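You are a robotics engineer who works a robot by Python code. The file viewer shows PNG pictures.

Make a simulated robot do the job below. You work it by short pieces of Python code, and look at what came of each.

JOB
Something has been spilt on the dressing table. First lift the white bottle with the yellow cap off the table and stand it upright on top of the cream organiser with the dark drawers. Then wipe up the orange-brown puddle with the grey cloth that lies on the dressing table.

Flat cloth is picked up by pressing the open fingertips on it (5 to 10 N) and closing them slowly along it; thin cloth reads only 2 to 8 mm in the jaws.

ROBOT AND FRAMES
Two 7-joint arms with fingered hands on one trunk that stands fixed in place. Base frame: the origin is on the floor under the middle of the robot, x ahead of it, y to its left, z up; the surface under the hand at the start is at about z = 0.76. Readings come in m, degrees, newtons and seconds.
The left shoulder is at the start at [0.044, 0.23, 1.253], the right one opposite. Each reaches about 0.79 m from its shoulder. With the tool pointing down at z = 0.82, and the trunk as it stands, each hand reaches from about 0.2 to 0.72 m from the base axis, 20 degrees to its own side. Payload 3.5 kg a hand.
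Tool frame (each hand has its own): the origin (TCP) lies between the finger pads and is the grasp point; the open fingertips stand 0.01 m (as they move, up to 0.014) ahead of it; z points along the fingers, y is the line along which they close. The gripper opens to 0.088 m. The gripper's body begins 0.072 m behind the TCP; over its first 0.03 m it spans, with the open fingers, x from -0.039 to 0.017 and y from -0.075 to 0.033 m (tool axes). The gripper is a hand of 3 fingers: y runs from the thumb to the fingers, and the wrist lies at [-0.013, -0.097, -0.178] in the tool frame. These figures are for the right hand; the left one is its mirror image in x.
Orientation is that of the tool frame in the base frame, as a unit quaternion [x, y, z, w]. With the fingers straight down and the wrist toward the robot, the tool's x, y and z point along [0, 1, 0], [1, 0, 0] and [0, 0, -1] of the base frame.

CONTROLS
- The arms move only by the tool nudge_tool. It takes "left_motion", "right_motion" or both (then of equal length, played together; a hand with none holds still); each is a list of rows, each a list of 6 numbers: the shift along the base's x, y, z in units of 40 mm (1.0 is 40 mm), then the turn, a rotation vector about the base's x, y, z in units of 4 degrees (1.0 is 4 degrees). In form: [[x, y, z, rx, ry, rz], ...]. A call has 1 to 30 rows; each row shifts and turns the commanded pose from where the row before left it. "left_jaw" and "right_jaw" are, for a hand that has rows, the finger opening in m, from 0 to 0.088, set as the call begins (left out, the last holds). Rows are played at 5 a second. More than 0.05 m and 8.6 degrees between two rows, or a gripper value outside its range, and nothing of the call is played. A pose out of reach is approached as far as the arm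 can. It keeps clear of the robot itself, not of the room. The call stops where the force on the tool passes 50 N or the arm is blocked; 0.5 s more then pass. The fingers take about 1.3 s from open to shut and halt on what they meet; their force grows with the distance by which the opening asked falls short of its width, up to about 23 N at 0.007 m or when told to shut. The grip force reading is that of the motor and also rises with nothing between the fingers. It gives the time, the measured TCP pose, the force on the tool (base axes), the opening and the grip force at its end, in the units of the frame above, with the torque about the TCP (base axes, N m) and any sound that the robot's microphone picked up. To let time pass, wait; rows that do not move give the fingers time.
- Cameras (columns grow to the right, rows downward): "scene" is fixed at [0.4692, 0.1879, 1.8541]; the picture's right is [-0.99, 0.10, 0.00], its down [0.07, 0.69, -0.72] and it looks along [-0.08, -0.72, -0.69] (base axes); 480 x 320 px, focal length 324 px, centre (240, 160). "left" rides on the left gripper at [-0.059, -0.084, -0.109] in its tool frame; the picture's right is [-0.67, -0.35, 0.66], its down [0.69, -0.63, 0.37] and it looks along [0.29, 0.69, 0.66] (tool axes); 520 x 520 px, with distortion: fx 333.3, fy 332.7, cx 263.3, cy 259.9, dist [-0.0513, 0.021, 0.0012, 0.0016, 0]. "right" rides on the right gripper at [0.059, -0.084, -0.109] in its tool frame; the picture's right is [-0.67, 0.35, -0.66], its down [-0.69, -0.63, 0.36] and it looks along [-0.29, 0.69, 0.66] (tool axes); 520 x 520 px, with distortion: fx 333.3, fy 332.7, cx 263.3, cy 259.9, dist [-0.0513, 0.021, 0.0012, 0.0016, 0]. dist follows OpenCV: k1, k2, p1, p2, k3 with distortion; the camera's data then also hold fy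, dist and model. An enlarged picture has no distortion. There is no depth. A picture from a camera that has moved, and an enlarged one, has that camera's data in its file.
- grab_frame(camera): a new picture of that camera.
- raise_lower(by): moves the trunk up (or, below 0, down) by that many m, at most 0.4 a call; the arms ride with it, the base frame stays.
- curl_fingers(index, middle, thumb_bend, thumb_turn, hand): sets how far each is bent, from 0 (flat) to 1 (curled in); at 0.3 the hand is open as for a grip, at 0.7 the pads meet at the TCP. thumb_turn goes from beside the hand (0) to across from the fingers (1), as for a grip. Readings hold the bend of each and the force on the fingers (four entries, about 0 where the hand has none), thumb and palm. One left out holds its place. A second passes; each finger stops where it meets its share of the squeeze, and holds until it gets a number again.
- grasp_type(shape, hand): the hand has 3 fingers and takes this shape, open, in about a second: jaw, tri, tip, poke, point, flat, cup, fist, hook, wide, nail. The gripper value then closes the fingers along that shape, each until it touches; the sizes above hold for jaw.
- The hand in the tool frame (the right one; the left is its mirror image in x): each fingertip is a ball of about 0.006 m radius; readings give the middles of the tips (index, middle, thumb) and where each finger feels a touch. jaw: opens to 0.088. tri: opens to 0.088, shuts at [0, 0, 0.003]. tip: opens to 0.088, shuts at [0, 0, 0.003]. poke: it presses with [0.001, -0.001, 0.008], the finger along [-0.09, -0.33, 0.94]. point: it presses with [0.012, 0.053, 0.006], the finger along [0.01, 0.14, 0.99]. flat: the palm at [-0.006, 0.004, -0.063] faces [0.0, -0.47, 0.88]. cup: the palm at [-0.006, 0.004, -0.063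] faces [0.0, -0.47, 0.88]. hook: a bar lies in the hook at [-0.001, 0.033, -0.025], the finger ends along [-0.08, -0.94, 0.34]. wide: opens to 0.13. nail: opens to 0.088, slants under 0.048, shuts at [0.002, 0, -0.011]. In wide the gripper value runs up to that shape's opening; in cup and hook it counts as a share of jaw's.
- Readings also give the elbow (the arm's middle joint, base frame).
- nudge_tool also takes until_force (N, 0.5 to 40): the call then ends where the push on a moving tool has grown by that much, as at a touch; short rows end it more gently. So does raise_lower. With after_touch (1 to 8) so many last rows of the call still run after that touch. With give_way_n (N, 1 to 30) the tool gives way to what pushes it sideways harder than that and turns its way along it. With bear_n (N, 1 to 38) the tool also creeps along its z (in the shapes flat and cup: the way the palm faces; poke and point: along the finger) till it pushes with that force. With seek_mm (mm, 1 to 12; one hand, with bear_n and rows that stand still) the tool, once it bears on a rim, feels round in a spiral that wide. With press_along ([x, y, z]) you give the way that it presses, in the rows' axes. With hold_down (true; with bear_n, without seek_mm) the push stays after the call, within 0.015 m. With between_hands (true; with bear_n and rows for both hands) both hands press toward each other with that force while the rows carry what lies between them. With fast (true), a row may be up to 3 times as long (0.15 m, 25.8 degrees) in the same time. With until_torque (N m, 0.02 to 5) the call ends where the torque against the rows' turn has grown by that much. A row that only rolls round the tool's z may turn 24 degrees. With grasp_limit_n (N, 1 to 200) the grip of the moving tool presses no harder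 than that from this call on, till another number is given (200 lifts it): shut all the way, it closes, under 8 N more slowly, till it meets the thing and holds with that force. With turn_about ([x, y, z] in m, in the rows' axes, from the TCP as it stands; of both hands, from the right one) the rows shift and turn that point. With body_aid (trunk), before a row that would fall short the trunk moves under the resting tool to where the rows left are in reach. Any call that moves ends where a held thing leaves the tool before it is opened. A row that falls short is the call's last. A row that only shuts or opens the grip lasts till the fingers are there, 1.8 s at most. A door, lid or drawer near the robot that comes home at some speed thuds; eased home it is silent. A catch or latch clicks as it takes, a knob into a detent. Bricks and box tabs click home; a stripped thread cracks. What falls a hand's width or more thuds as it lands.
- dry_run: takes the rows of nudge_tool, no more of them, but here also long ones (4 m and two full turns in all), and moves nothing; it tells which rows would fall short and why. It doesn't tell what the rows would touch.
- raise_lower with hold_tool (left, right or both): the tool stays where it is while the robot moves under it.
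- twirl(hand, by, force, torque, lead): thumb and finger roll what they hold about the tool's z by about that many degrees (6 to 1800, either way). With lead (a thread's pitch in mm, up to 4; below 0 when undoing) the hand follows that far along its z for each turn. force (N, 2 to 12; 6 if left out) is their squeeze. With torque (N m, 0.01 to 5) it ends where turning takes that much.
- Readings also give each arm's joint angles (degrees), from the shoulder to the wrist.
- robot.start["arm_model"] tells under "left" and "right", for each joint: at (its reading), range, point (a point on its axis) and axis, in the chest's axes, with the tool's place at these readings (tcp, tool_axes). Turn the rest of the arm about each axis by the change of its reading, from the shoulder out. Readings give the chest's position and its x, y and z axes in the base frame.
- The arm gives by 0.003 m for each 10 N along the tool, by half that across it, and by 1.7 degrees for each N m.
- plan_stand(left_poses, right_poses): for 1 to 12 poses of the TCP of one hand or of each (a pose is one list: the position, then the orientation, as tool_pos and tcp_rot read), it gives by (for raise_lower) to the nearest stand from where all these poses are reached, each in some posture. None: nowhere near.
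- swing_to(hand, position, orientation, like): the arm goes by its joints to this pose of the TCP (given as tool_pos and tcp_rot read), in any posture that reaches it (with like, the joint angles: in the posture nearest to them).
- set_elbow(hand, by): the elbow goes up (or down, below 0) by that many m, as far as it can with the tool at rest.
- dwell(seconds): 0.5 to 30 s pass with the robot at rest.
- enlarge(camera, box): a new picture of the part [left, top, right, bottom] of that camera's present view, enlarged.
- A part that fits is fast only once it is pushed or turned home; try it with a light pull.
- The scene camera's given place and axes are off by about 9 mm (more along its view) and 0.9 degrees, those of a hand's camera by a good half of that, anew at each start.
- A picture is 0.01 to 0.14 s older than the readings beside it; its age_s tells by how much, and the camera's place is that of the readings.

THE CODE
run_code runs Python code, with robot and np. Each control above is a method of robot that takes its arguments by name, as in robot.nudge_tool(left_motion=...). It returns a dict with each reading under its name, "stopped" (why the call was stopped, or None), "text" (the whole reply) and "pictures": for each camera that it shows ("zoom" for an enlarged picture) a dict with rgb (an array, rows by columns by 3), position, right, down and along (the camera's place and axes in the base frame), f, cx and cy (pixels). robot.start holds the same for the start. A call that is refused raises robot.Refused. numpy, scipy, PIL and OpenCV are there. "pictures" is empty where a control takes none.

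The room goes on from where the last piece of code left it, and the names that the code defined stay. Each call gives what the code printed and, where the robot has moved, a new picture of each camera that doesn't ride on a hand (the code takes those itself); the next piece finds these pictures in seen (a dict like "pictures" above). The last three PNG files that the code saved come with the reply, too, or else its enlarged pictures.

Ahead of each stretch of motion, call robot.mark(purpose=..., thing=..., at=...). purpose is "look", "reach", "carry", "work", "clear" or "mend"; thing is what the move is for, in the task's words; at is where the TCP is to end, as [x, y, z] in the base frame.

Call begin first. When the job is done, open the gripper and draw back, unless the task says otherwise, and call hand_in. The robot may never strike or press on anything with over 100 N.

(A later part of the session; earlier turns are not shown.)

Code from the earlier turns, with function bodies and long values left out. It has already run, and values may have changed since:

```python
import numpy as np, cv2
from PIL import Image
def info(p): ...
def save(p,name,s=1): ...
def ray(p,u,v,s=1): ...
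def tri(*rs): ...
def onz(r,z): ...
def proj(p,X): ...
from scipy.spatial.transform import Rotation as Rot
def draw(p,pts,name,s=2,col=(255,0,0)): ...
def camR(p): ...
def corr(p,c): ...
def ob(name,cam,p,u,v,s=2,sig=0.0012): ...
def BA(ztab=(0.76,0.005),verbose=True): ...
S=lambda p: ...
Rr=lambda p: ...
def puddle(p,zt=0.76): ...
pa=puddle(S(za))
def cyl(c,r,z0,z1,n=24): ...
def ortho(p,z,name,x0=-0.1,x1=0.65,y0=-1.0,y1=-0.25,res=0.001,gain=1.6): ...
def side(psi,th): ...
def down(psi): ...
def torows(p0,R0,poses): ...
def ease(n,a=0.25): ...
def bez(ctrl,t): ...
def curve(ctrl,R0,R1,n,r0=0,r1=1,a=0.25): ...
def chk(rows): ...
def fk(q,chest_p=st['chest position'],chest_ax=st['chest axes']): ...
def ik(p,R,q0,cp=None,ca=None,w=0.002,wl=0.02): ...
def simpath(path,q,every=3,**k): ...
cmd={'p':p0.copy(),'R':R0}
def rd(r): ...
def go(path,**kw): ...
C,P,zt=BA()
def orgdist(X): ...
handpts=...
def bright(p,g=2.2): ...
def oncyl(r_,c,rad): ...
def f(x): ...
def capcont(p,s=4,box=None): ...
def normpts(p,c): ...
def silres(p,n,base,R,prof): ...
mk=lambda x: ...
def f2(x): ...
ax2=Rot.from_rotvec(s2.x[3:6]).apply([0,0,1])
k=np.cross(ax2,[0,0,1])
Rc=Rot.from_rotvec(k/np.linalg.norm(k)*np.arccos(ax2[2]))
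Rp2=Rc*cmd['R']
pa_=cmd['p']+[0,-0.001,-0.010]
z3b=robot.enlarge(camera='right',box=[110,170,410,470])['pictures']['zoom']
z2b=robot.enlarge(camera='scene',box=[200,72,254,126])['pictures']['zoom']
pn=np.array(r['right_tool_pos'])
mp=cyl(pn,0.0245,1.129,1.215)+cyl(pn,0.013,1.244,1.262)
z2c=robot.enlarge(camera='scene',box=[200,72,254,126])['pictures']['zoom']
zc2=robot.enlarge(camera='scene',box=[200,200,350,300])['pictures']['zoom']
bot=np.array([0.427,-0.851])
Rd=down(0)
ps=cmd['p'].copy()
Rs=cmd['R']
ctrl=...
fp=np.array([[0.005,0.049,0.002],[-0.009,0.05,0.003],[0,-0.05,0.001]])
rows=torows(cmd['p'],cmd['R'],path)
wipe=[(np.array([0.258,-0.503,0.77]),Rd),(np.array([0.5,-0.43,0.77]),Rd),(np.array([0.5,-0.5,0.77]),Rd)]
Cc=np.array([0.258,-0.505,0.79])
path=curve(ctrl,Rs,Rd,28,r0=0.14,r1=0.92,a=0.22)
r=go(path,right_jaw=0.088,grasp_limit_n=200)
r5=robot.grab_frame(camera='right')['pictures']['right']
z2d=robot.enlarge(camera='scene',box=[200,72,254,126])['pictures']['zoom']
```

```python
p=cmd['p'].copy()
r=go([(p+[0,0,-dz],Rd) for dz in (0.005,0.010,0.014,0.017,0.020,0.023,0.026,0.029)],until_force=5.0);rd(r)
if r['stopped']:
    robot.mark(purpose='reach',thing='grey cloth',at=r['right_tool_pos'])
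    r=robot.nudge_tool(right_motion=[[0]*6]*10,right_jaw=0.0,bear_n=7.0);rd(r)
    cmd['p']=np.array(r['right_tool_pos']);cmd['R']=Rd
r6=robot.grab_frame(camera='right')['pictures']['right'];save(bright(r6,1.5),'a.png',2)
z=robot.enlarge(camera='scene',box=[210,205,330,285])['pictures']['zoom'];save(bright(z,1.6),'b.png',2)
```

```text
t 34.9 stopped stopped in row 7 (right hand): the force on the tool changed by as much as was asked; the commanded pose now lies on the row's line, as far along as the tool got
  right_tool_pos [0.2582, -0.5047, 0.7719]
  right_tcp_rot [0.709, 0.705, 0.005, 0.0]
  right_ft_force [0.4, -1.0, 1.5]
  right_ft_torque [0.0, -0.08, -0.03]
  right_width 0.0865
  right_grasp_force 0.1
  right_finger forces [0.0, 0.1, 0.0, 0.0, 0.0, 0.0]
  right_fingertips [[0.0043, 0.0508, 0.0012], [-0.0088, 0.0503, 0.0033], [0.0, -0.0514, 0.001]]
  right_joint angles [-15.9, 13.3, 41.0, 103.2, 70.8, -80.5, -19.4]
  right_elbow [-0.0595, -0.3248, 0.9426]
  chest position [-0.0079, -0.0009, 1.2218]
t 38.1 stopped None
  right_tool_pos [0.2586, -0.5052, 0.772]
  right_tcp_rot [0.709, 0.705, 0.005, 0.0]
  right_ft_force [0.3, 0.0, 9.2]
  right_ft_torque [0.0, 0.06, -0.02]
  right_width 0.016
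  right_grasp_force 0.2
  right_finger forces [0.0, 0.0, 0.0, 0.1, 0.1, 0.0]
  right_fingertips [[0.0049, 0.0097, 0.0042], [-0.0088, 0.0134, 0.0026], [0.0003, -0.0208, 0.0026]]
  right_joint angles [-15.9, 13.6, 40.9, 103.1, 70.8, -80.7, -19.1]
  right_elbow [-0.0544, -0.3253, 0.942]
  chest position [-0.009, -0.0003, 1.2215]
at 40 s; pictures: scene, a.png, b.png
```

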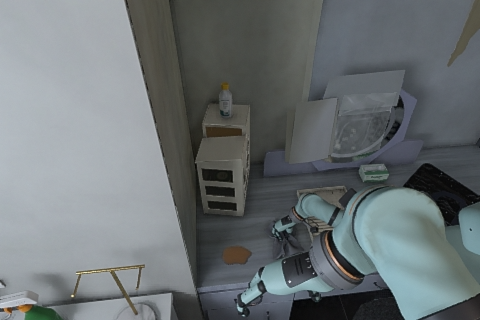

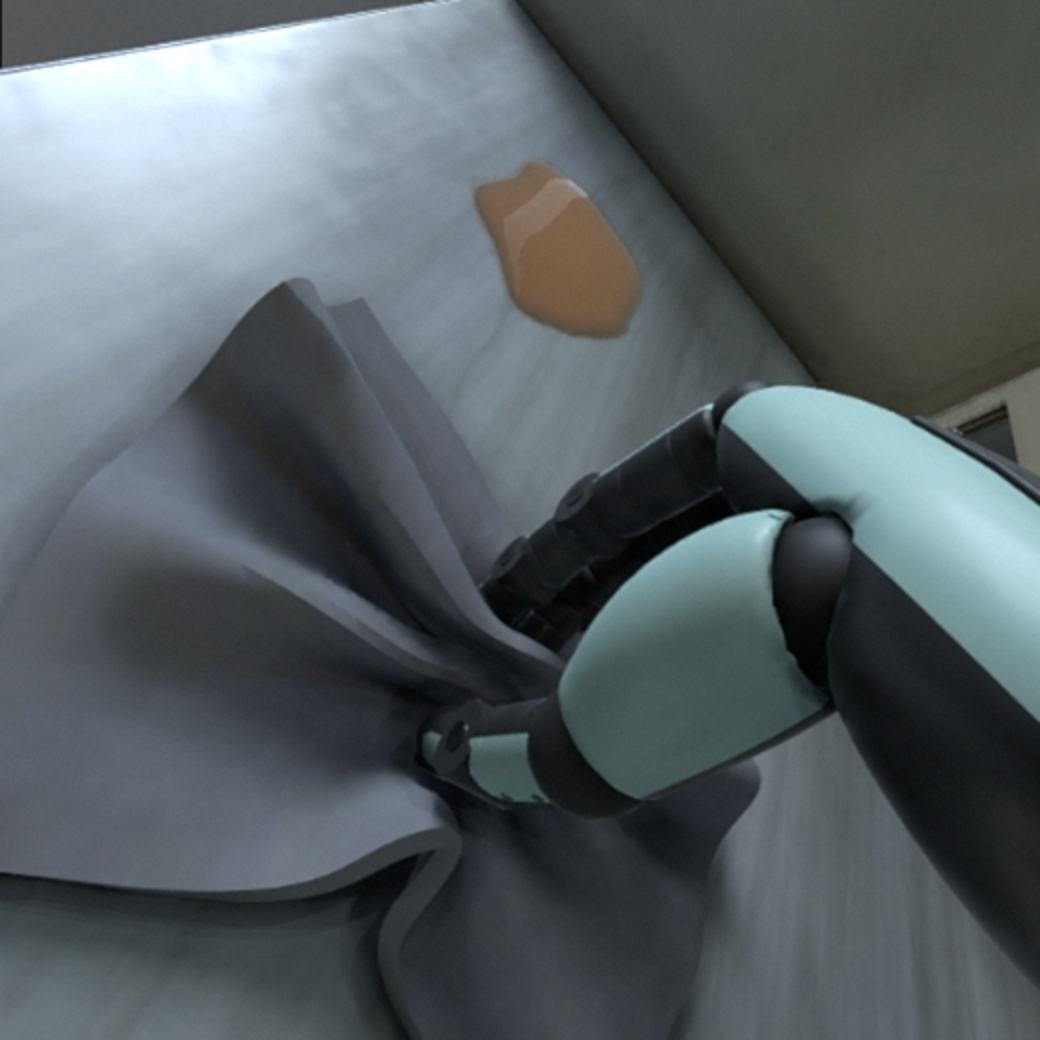

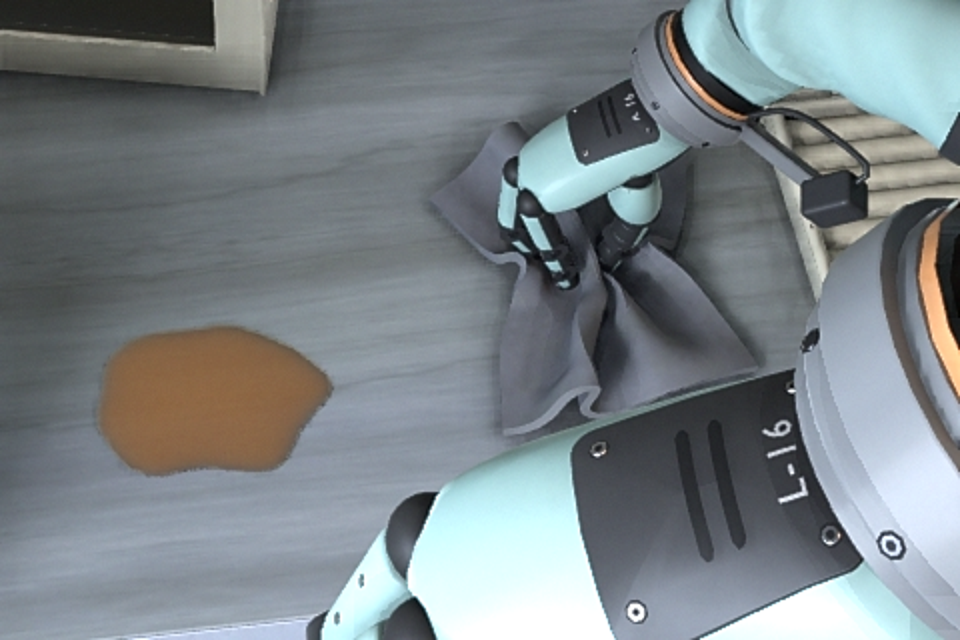

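```python
p=cmd['p'].copy();W0=np.array([0.375,-0.464,0.782])
robot.mark(purpose='carry',thing='grey cloth',at=[0.375,-0.464,0.772])
path=curve([p,p+[0,0,0.04],W0+[-0.02,-0.005,0.035],W0],Rd,Rd,10,a=0.35)
r=go(path,right_jaw=0.0);rd(r)
def look(box=[200,205,320,285]):
    h=robot.grab_frame(camera='right')['pictures']['right'];save(bright(h,1.5),'a.png',2)
    z=robot.enlarge(camera='scene',box=box)['pictures']['zoom'];save(bright(z,1.6),'b.png',2)
    return h,z
h,z=look()
```

```text
t 42.1 stopped None
  right_tool_pos [0.374, -0.464, 0.7786]
  right_tcp_rot [0.709, 0.705, 0.006, -0.001]
  right_ft_force [1.0, -0.1, 0.9]
  right_ft_torque [-0.04, 0.01, -0.01]
  right_width 0.0003
  right_grasp_force 23.5
  right_finger forces [0.1, 0.1, 0.1, 0.1, 0.1, 0.1]
  right_fingertips [[0.0051, -0.0004, 0.0025], [-0.0082, 0.0005, 0.0026], [-0.0023, -0.0163, 0.0021]]
  right_joint angles [-0.9, 14.0, 32.5, 97.9, 56.9, -81.3, -7.9]
  right_elbow [0.0299, -0.3242, 0.9309]
  chest position [-0.0088, -0.0012, 1.2213]
at 42 s; pictures: scene, a.png, b.png
```

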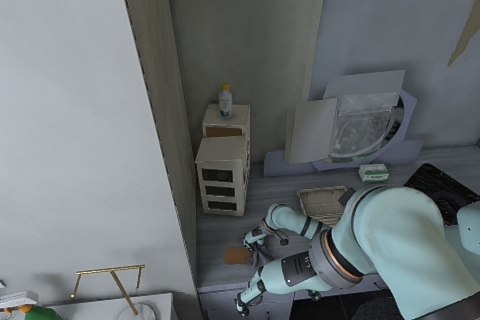

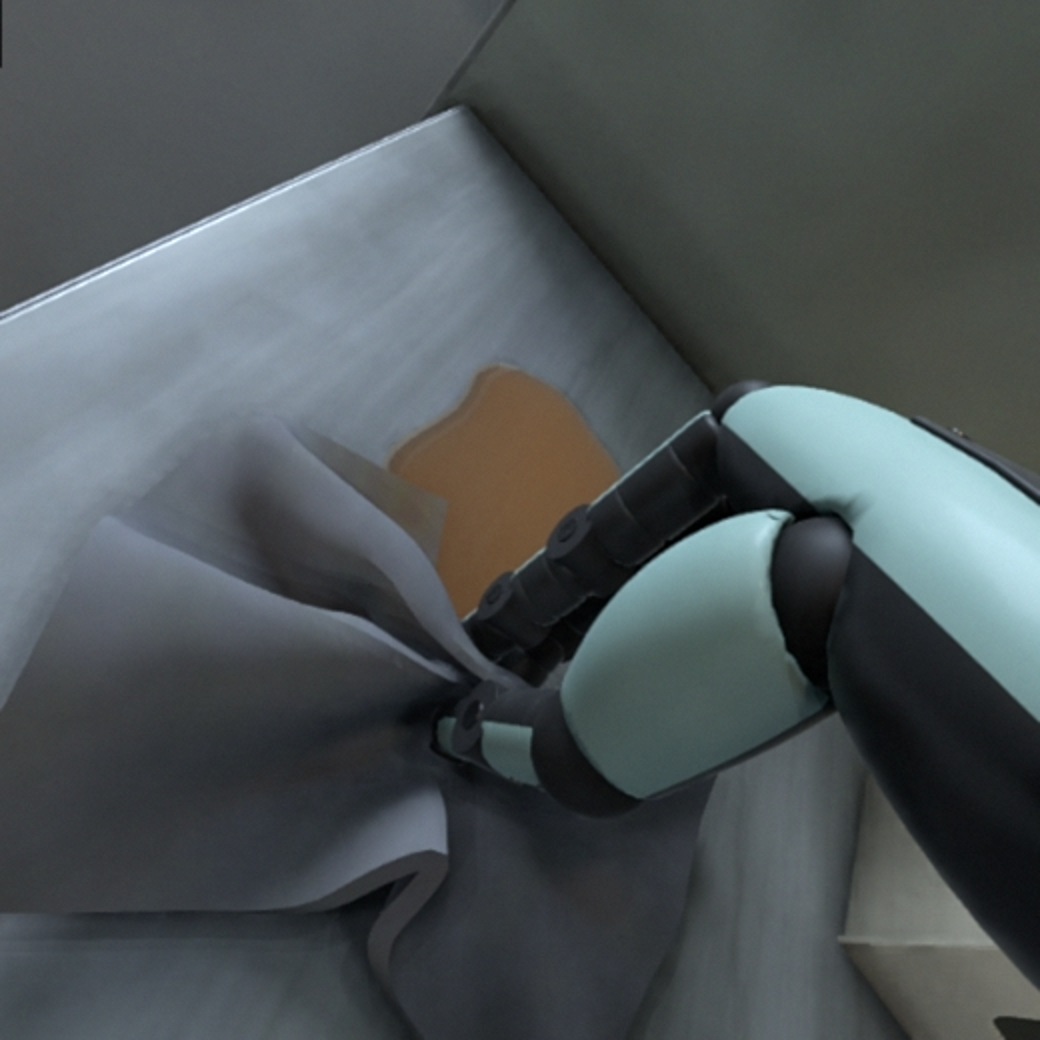

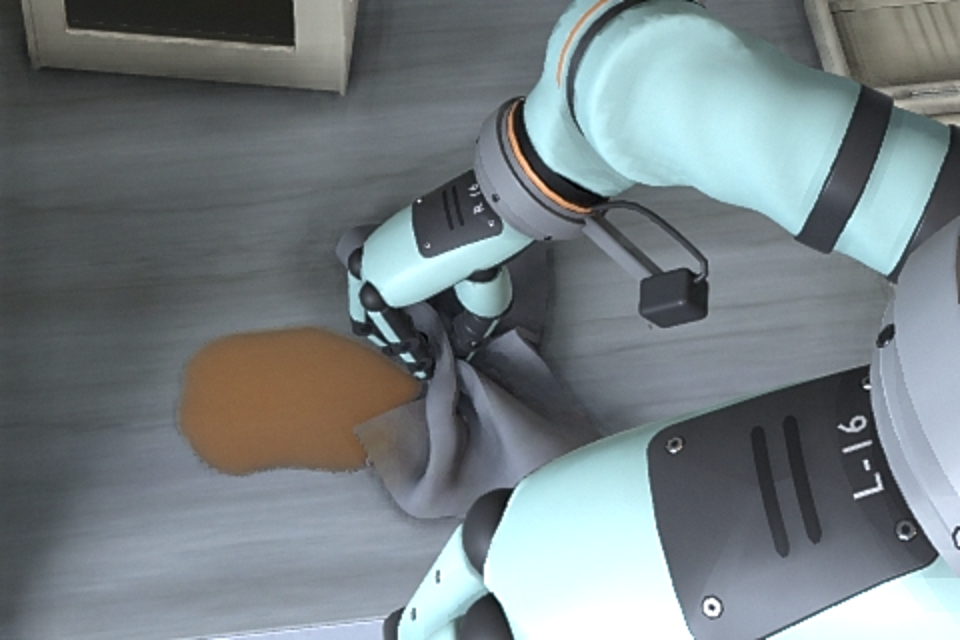

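```python
from scipy.interpolate import splprep,splev
def spl(pts,step,z):
    pts=np.array(pts,float);tck,_=splprep(pts.T,s=0,k=min(3,len(pts)-1))
    pp=np.array(splev(np.linspace(0,1,600),tck)).T;Ls=np.r_[0,np.cumsum(np.linalg.norm(np.diff(pp,axis=0),axis=1))]
    n=int(np.ceil(Ls[-1]/step))
    return [np.array([np.interp(s,Ls,pp[:,0]),np.interp(s,Ls,pp[:,1]),z]) for s in ease(n,0.06)*Ls[-1]]
robot.mark(purpose='work',thing='orange-brown puddle',at=[0.365,-0.446,0.772])
p=cmd['p'].copy()
zz=0.776
pts=spl([p[:2],(0.41,-0.476),(0.45,-0.481),(0.49,-0.481),(0.509,-0.463),(0.49,-0.445),(0.45,-0.444),(0.41,-0.445),(0.365,-0.446)],0.0115,zz)
path=[(np.array([p[0],p[1],zz]),Rd)]+[(x,Rd) for x in pts];print(chk(torows(cmd['p'],cmd['R'],path)))
r=go(path,bear_n=5.0);rd(r);print(r['text'][-300:])
h,z=look()
```

```text
(27, np.float64(0.012), np.float64(0.0))
t 47.9 stopped None
  right_tool_pos [0.3643, -0.4455, 0.7747]
  right_tcp_rot [0.709, 0.705, 0.004, 0.0]
  right_ft_force [3.8, -0.1, 5.9]
  right_ft_torque [-0.01, 0.04, 0.02]
  right_width 0.0002
  right_grasp_force 22.9
  right_finger forces [0.0, 0.1, 0.0, 0.1, 0.0, 0.0]
  right_fingertips [[0.0051, -0.0004, 0.0025], [-0.0104, 0.0015, 0.0042], [-0.0026, -0.016, 0.0022]]
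  right_joint angles [-4.4, 13.8, 28.6, 101.1, 55.3, -78.5, -5.2]
  right_elbow [0.0126, -0.3257, 0.9306]
  chest position [-0.0085, -0.0011, 1.2216]
5.3, -78.5, -5.2]
right_elbow: [0.0126, -0.3257, 0.9306]
right joints allow a turn about the tool's z of: [60.0, -240.0]
trunk travel left (down, up): [-0.297, 0.157]
chest position: [-0.0085, -0.0011, 1.2216]
chest axes: [[0.9976, 0.0001, -0.0687], [-0.0001, 1.0, 0.0003], [0.0687, -0.0003, 0.9976]]
at 48 s; pictures: scene, a.png, b.png
```

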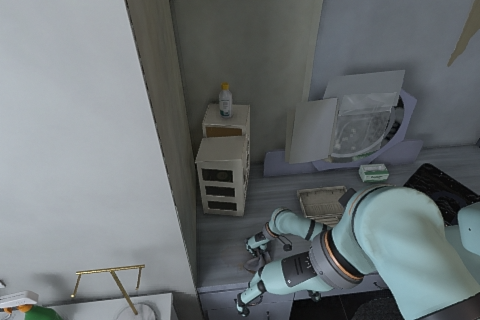

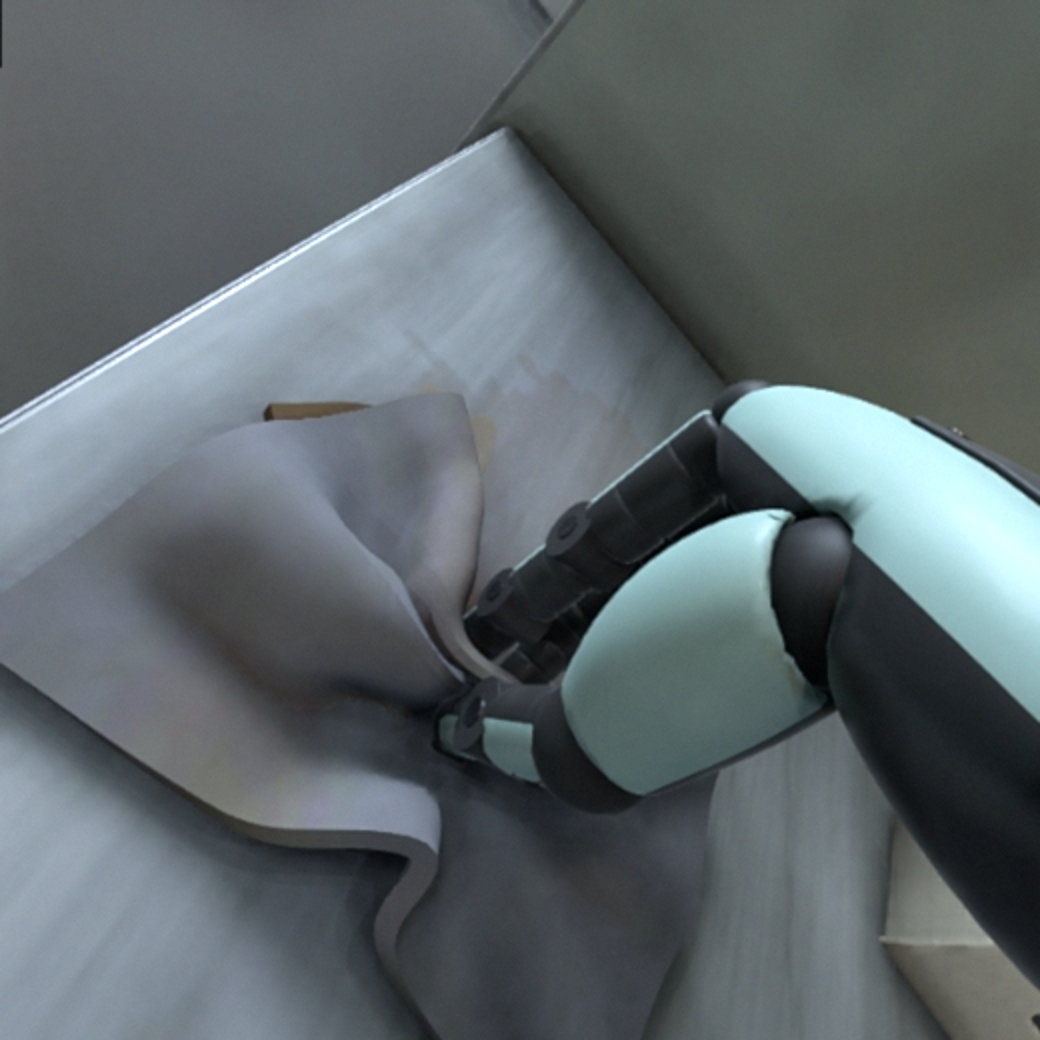

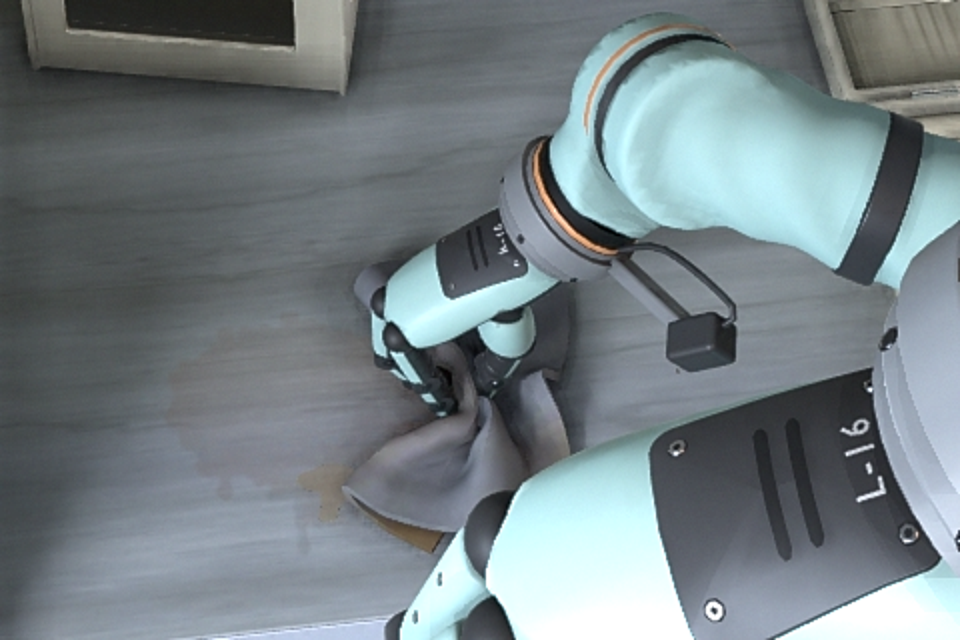

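```python
def avgzoom(cam,box,n=4):
    ps=[robot.enlarge(camera=cam,box=box)['pictures']['zoom'] for _ in range(n)]
    q=dict(ps[0]);q['rgb']=np.mean([np.asarray(p['rgb'],float) for p in ps],0);return q
def film(name='f.png',cam='scene',box=[195,220,295,290]):
    q=avgzoom(cam,box)
    q=S(q) if cam=='scene' else Rr(q)
    im=np.asarray(q['rgb'],float);g=cv2.GaussianBlur(im,(0,0),1.2)
    c=(g[...,0]-g[...,2])/(g.mean(2)+1)
    v=dict(q);v['rgb']=cv2.applyColorMap(np.clip((c+0.2)/0.4*255,0,255).astype(np.uint8),cv2.COLORMAP_JET)[...,::-1]
    a=ortho(q,0.76,'t1.png',x0=0.28,x1=0.59,y0=-0.6,y1=-0.33,res=0.0006,gain=1.8)
    b_=ortho(v,0.76,'t1.png',x0=0.28,x1=0.59,y0=-0.6,y1=-0.33,res=0.0006,gain=1)
    import os;os.remove('t1.png')
    Image.fromarray(np.hstack([a,b_])).save(name)
film('f.png');film('g.png','right',[150,120,390,300])
```

```text
at 48 s; pictures: f.png, g.png
```

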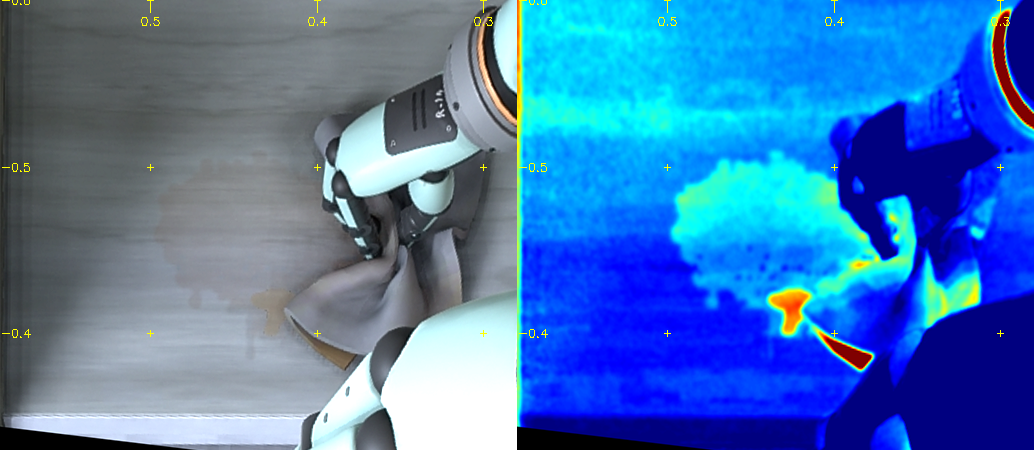

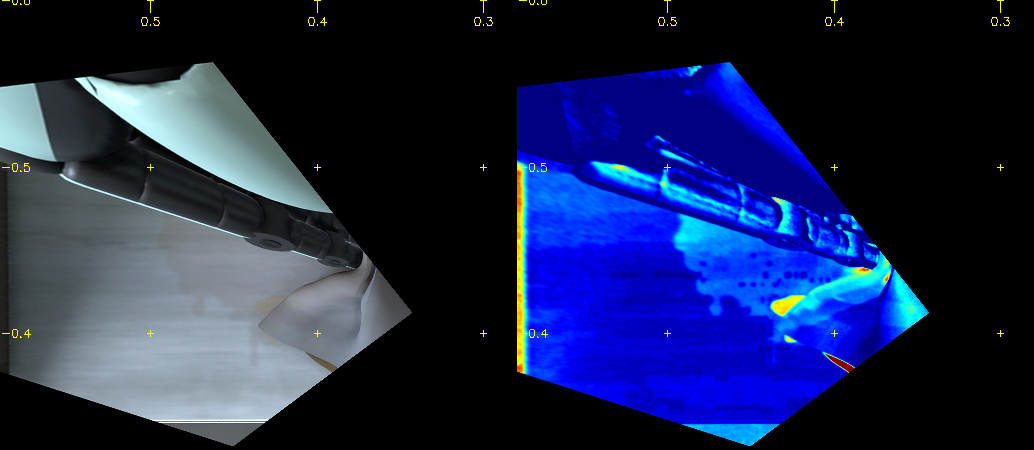

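```python
def wipe(way,step=0.012,N=8.0):
    cmd['R']=Rd;p=cmd['p'].copy()
    pts=spl([p[:2]]+way,step,p[2])
    path=[(x,Rd) for x in pts];print(chk(torows(cmd['p'],cmd['R'],path)))
    robot.mark(purpose='work',thing='orange-brown puddle',at=pts[-1].tolist())
    r=go(path,bear_n=N);cmd['R']=Rd
    print(r['time'],r['stopped'],r['right_tool_pos'],r['right_ft_force'],r['right_width'],r['right_grasp_force'],r['right_fingertips'])
    return r
r=wipe([(0.39,-0.421),(0.425,-0.411),(0.465,-0.414),(0.497,-0.428),(0.497,-0.452),(0.46,-0.461),(0.41,-0.462),(0.355,-0.462)])
h,z=look();film('f.png')
```

```text
(27, np.float64(0.0123), np.float64(0.0))
53.6 None [0.3568, -0.4608, 0.7742] [5.0, 0.4, 8.2] 0.0002 22.9 [[0.0051, -0.0004, 0.0025], [-0.0104, 0.0015, 0.0042], [-0.0026, -0.016, 0.0022]]
at 54 s; pictures: scene, a.png, b.png, f.png
```

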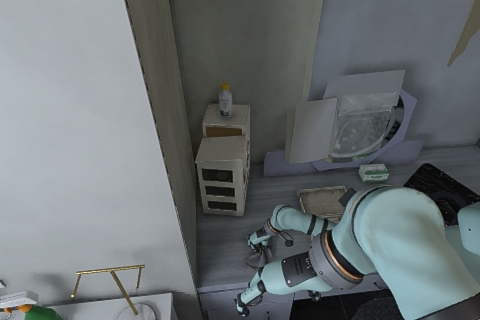

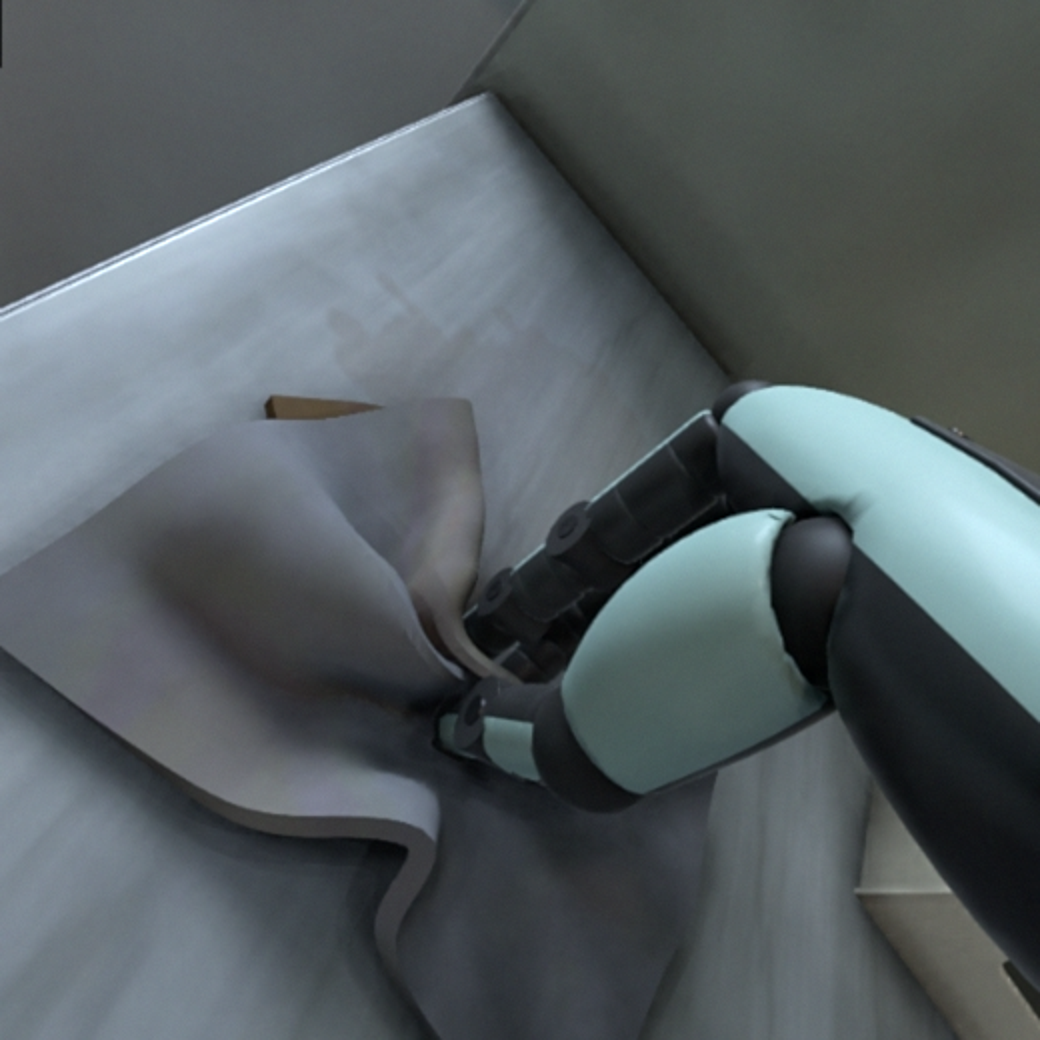

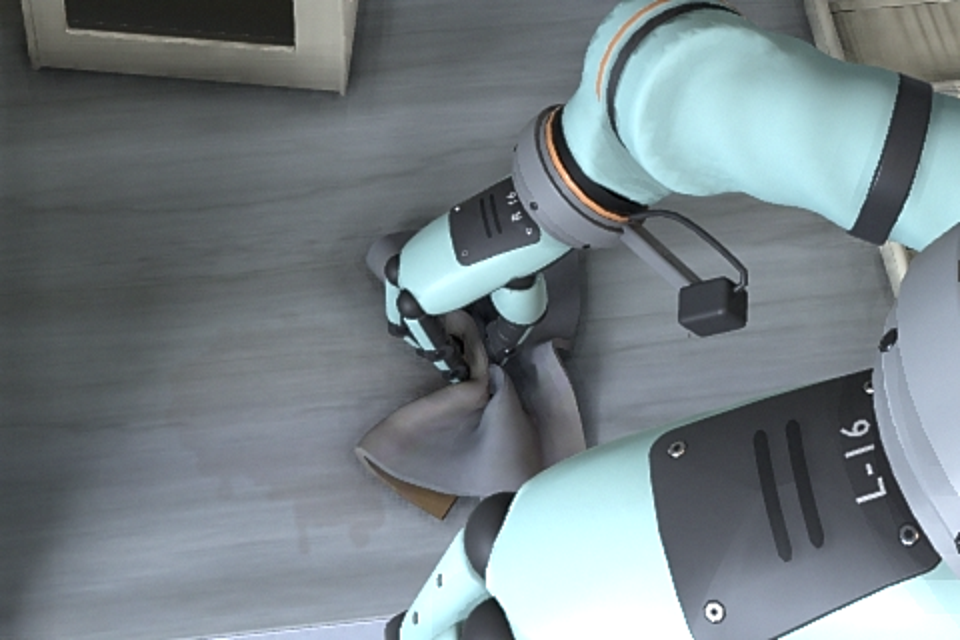

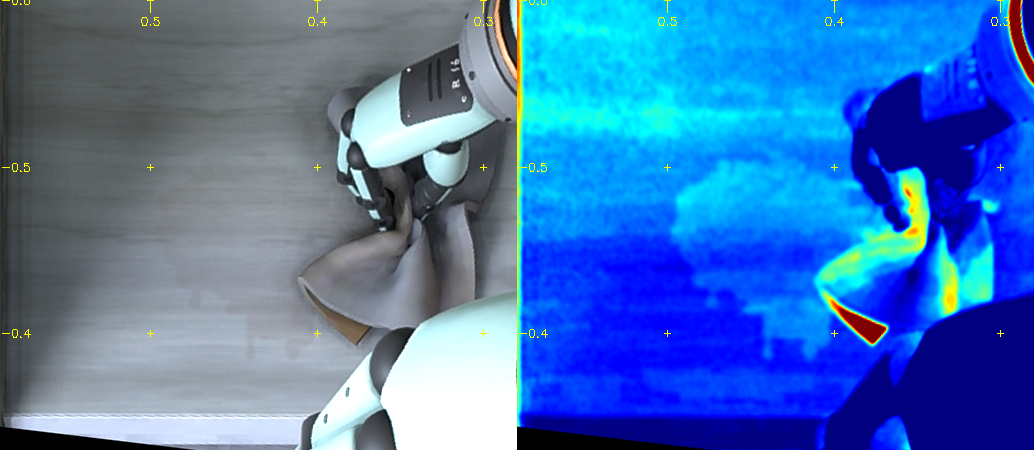

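```python
r=wipe([(0.375,-0.425),(0.405,-0.399),(0.445,-0.398),(0.485,-0.412),(0.492,-0.432),(0.46,-0.438),(0.42,-0.438),(0.39,-0.448)],step=0.011)
r=wipe([(0.405,-0.464),(0.45,-0.466),(0.49,-0.467),(0.505,-0.481),(0.485,-0.495),(0.44,-0.496),(0.40,-0.494),(0.35,-0.492)],step=0.011)
h,z=look();film('f.png')
```

```text
(27, np.float64(0.0113), np.float64(0.0))
59.4 None [0.3895, -0.4486, 0.7735] [4.1, 1.6, 8.4] 0.0002 23.3 [[0.0051, -0.0004, 0.0025], [-0.0104, 0.0015, 0.0042], [-0.0019, -0.0159, 0.0037]]
(27, np.float64(0.0112), np.float64(0.0))
65.3 None [0.3501, -0.4929, 0.7731] [3.6, 0.6, 9.5] 0.0002 22.9 [[0.0051, -0.0004, 0.0025], [-0.0098, 0.0021, 0.0034], [-0.0019, -0.0159, 0.0037]]
at 65 s; pictures: scene, a.png, b.png, f.png
```

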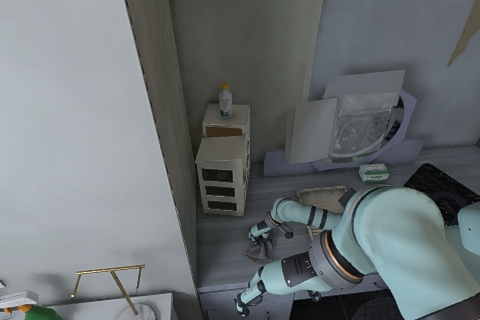

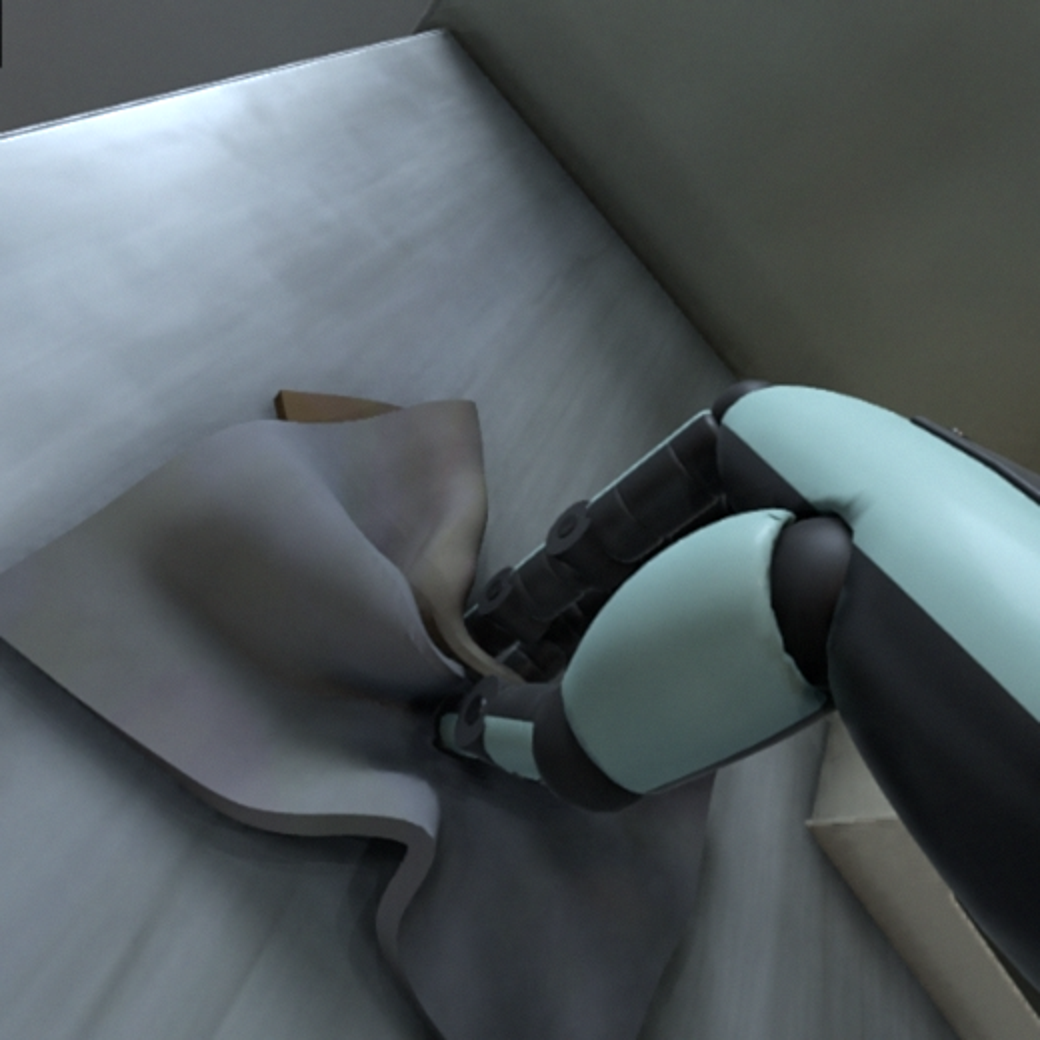

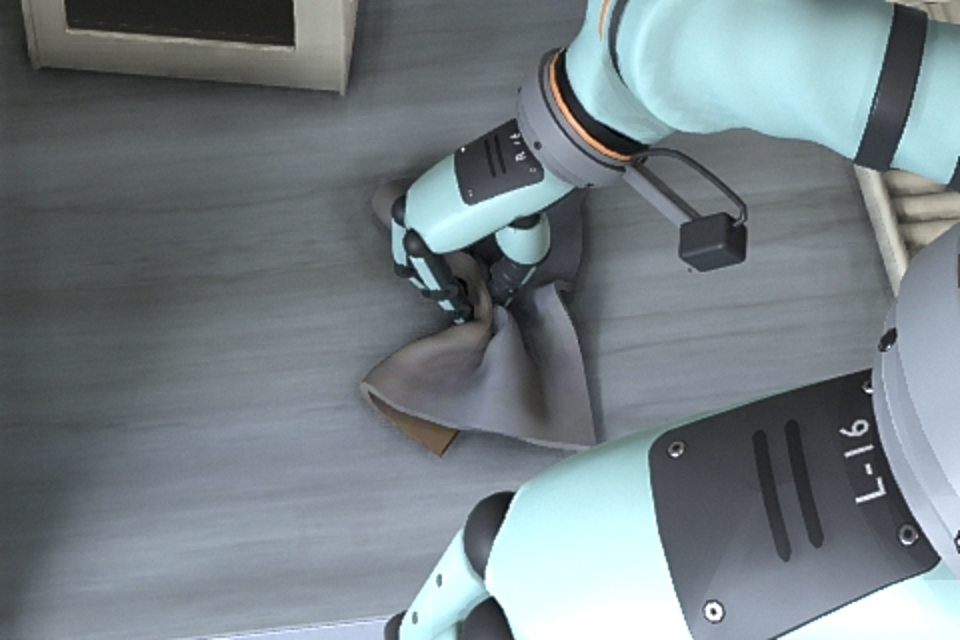

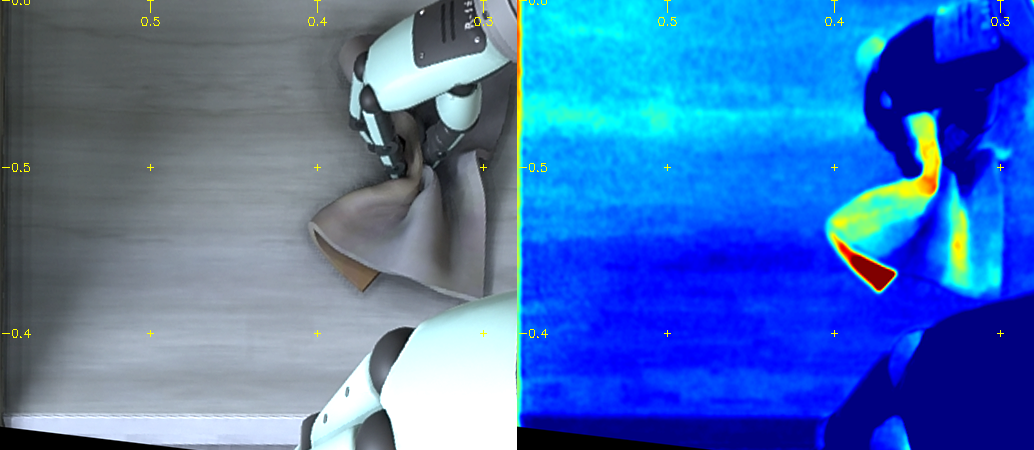

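```python
p=cmd['p'].copy();E=np.array([0.262,-0.505,0.777])
robot.mark(purpose='carry',thing='grey cloth',at=E.tolist())
path=curve([p,p+[0,0,0.04],E+[0.005,0,0.04],E],Rd,Rd,9,a=0.35)
r=go(path);rd(r)
h,z=look();film('f.png')
```

```text
t 67.4 stopped None
  right_tool_pos [0.2614, -0.5053, 0.7769]
  right_tcp_rot [0.709, 0.705, 0.003, 0.0]
  right_ft_force [1.8, 0.0, 5.5]
  right_ft_torque [-0.02, 0.04, 0.0]
  right_width 0.0002
  right_grasp_force 23.0
  right_finger forces [0.1, 0.0, 0.0, 0.0, 0.0, 0.0]
  right_fingertips [[0.0051, -0.0004, 0.0025], [-0.0098, 0.0021, 0.0034], [-0.0019, -0.0159, 0.0037]]
  right_joint angles [-21.9, 22.9, 31.5, 103.4, 71.7, -70.3, -13.5]
  right_elbow [-0.0824, -0.3671, 0.967]
  chest position [-0.009, -0.0002, 1.2214]
at 67 s; pictures: scene, a.png, b.png, f.png
```

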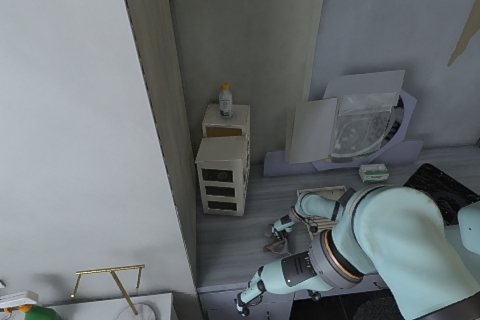

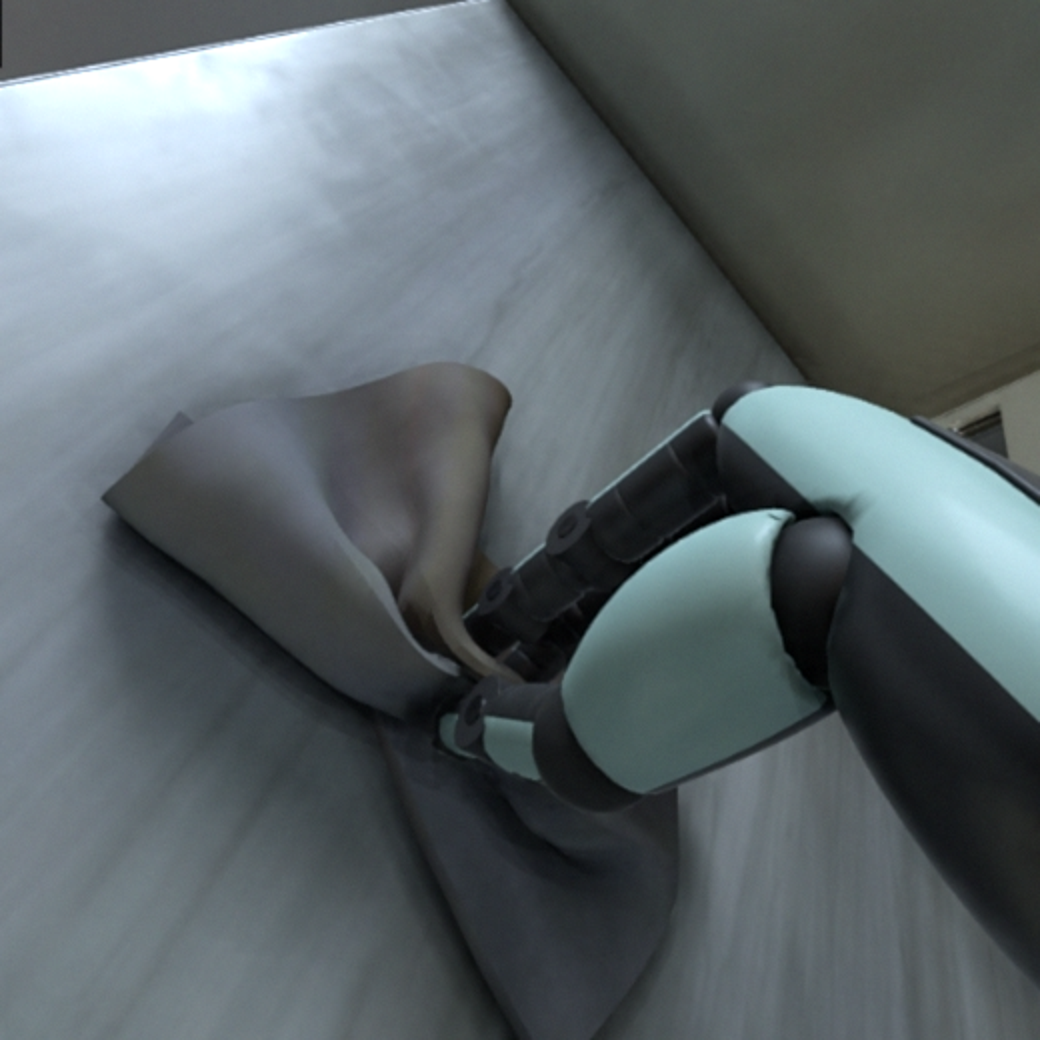

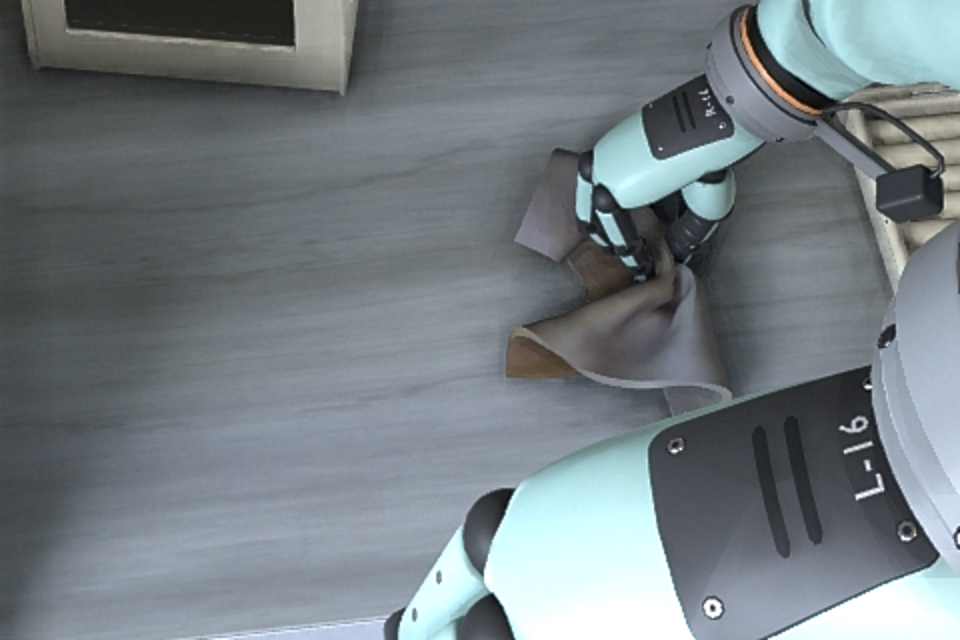

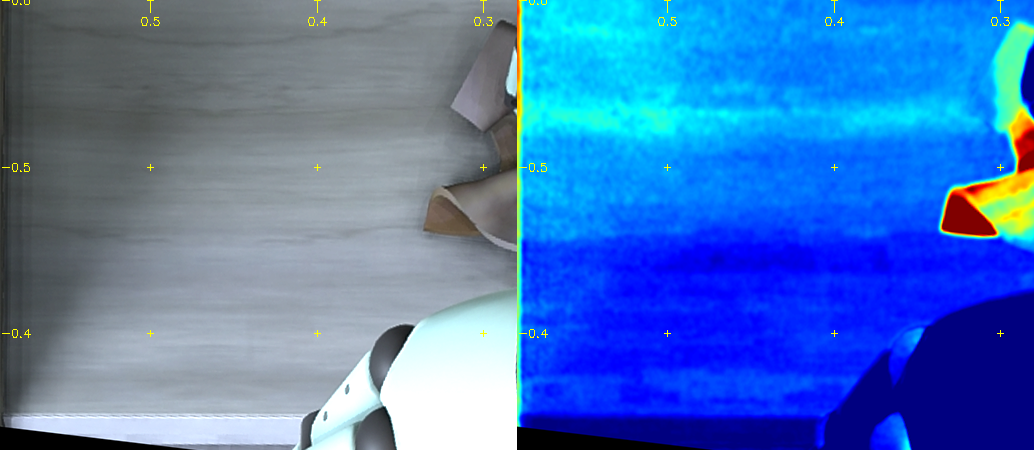

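```python
film('g.png','right',[60,0,400,260])
```

```text
at 67 s; pictures: g.png
```

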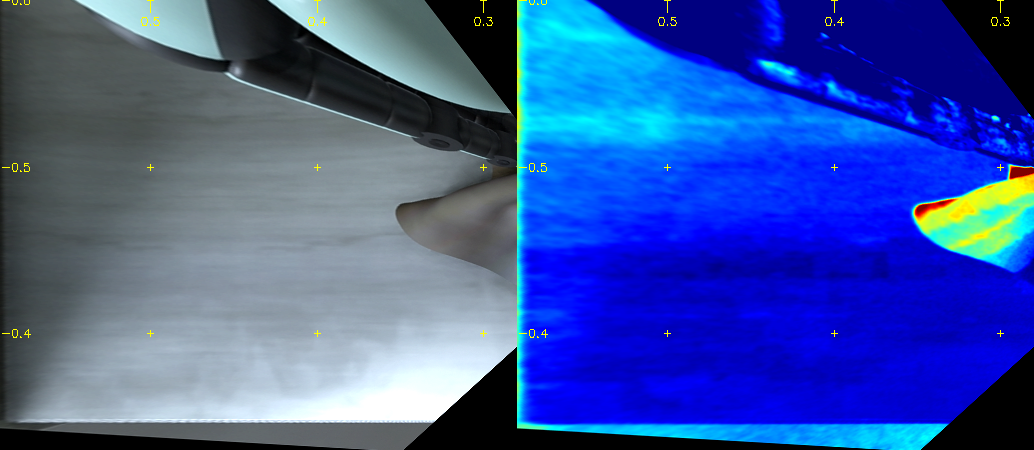

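```python
p=cmd['p'].copy();U=np.array([0.265,-0.49,0.93])
robot.mark(purpose='clear',thing='grey cloth',at=U.tolist())
p1=p+[0,0,0.006]
path=[(p+[0,0,dz],Rd) for dz in (0.001,0.002,0.003,0.004,0.006)]+curve([p1,p1+[0,0,0.08],U],Rd,Rd,9,a=0.35)
r=go(path,right_jaw=0.088);rd(r)
h,z=look([185,70,425,290])
z2e=robot.enlarge(camera='scene',box=[200,72,254,126])['pictures']['zoom']
draw(S(bright(z2e)),mp,'c.png')
for n in ('topNR','org','orgL'):print(n,proj(S(z),P[n])*2)
```

```text
t 70.7 stopped None
  right_tool_pos [0.2636, -0.4902, 0.9262]
  right_tcp_rot [0.709, 0.705, 0.003, 0.0]
  right_ft_force [0.2, 0.3, 0.3]
  right_ft_torque [0.02, -0.01, 0.01]
  right_width 0.0807
  right_grasp_force 0.1
  right_finger forces [0.1, 0.0, 0.0, 0.0, 0.1, 0.0]
  right_fingertips [[0.0055, 0.0495, 0.0026], [-0.0095, 0.0497, 0.0034], [-0.0001, -0.0506, 0.001]]
  right_joint angles [-27.8, 37.5, 38.7, 125.3, 85.1, -87.4, 16.0]
  right_elbow [-0.1025, -0.4281, 1.0253]
  chest position [-0.008, -0.0027, 1.2211]
topNR [307.3121 163.0425]
org [299.691  425.9901]
orgL [186.6518 416.9849]
at 73 s; pictures: scene, a.png, b.png, c.png
```

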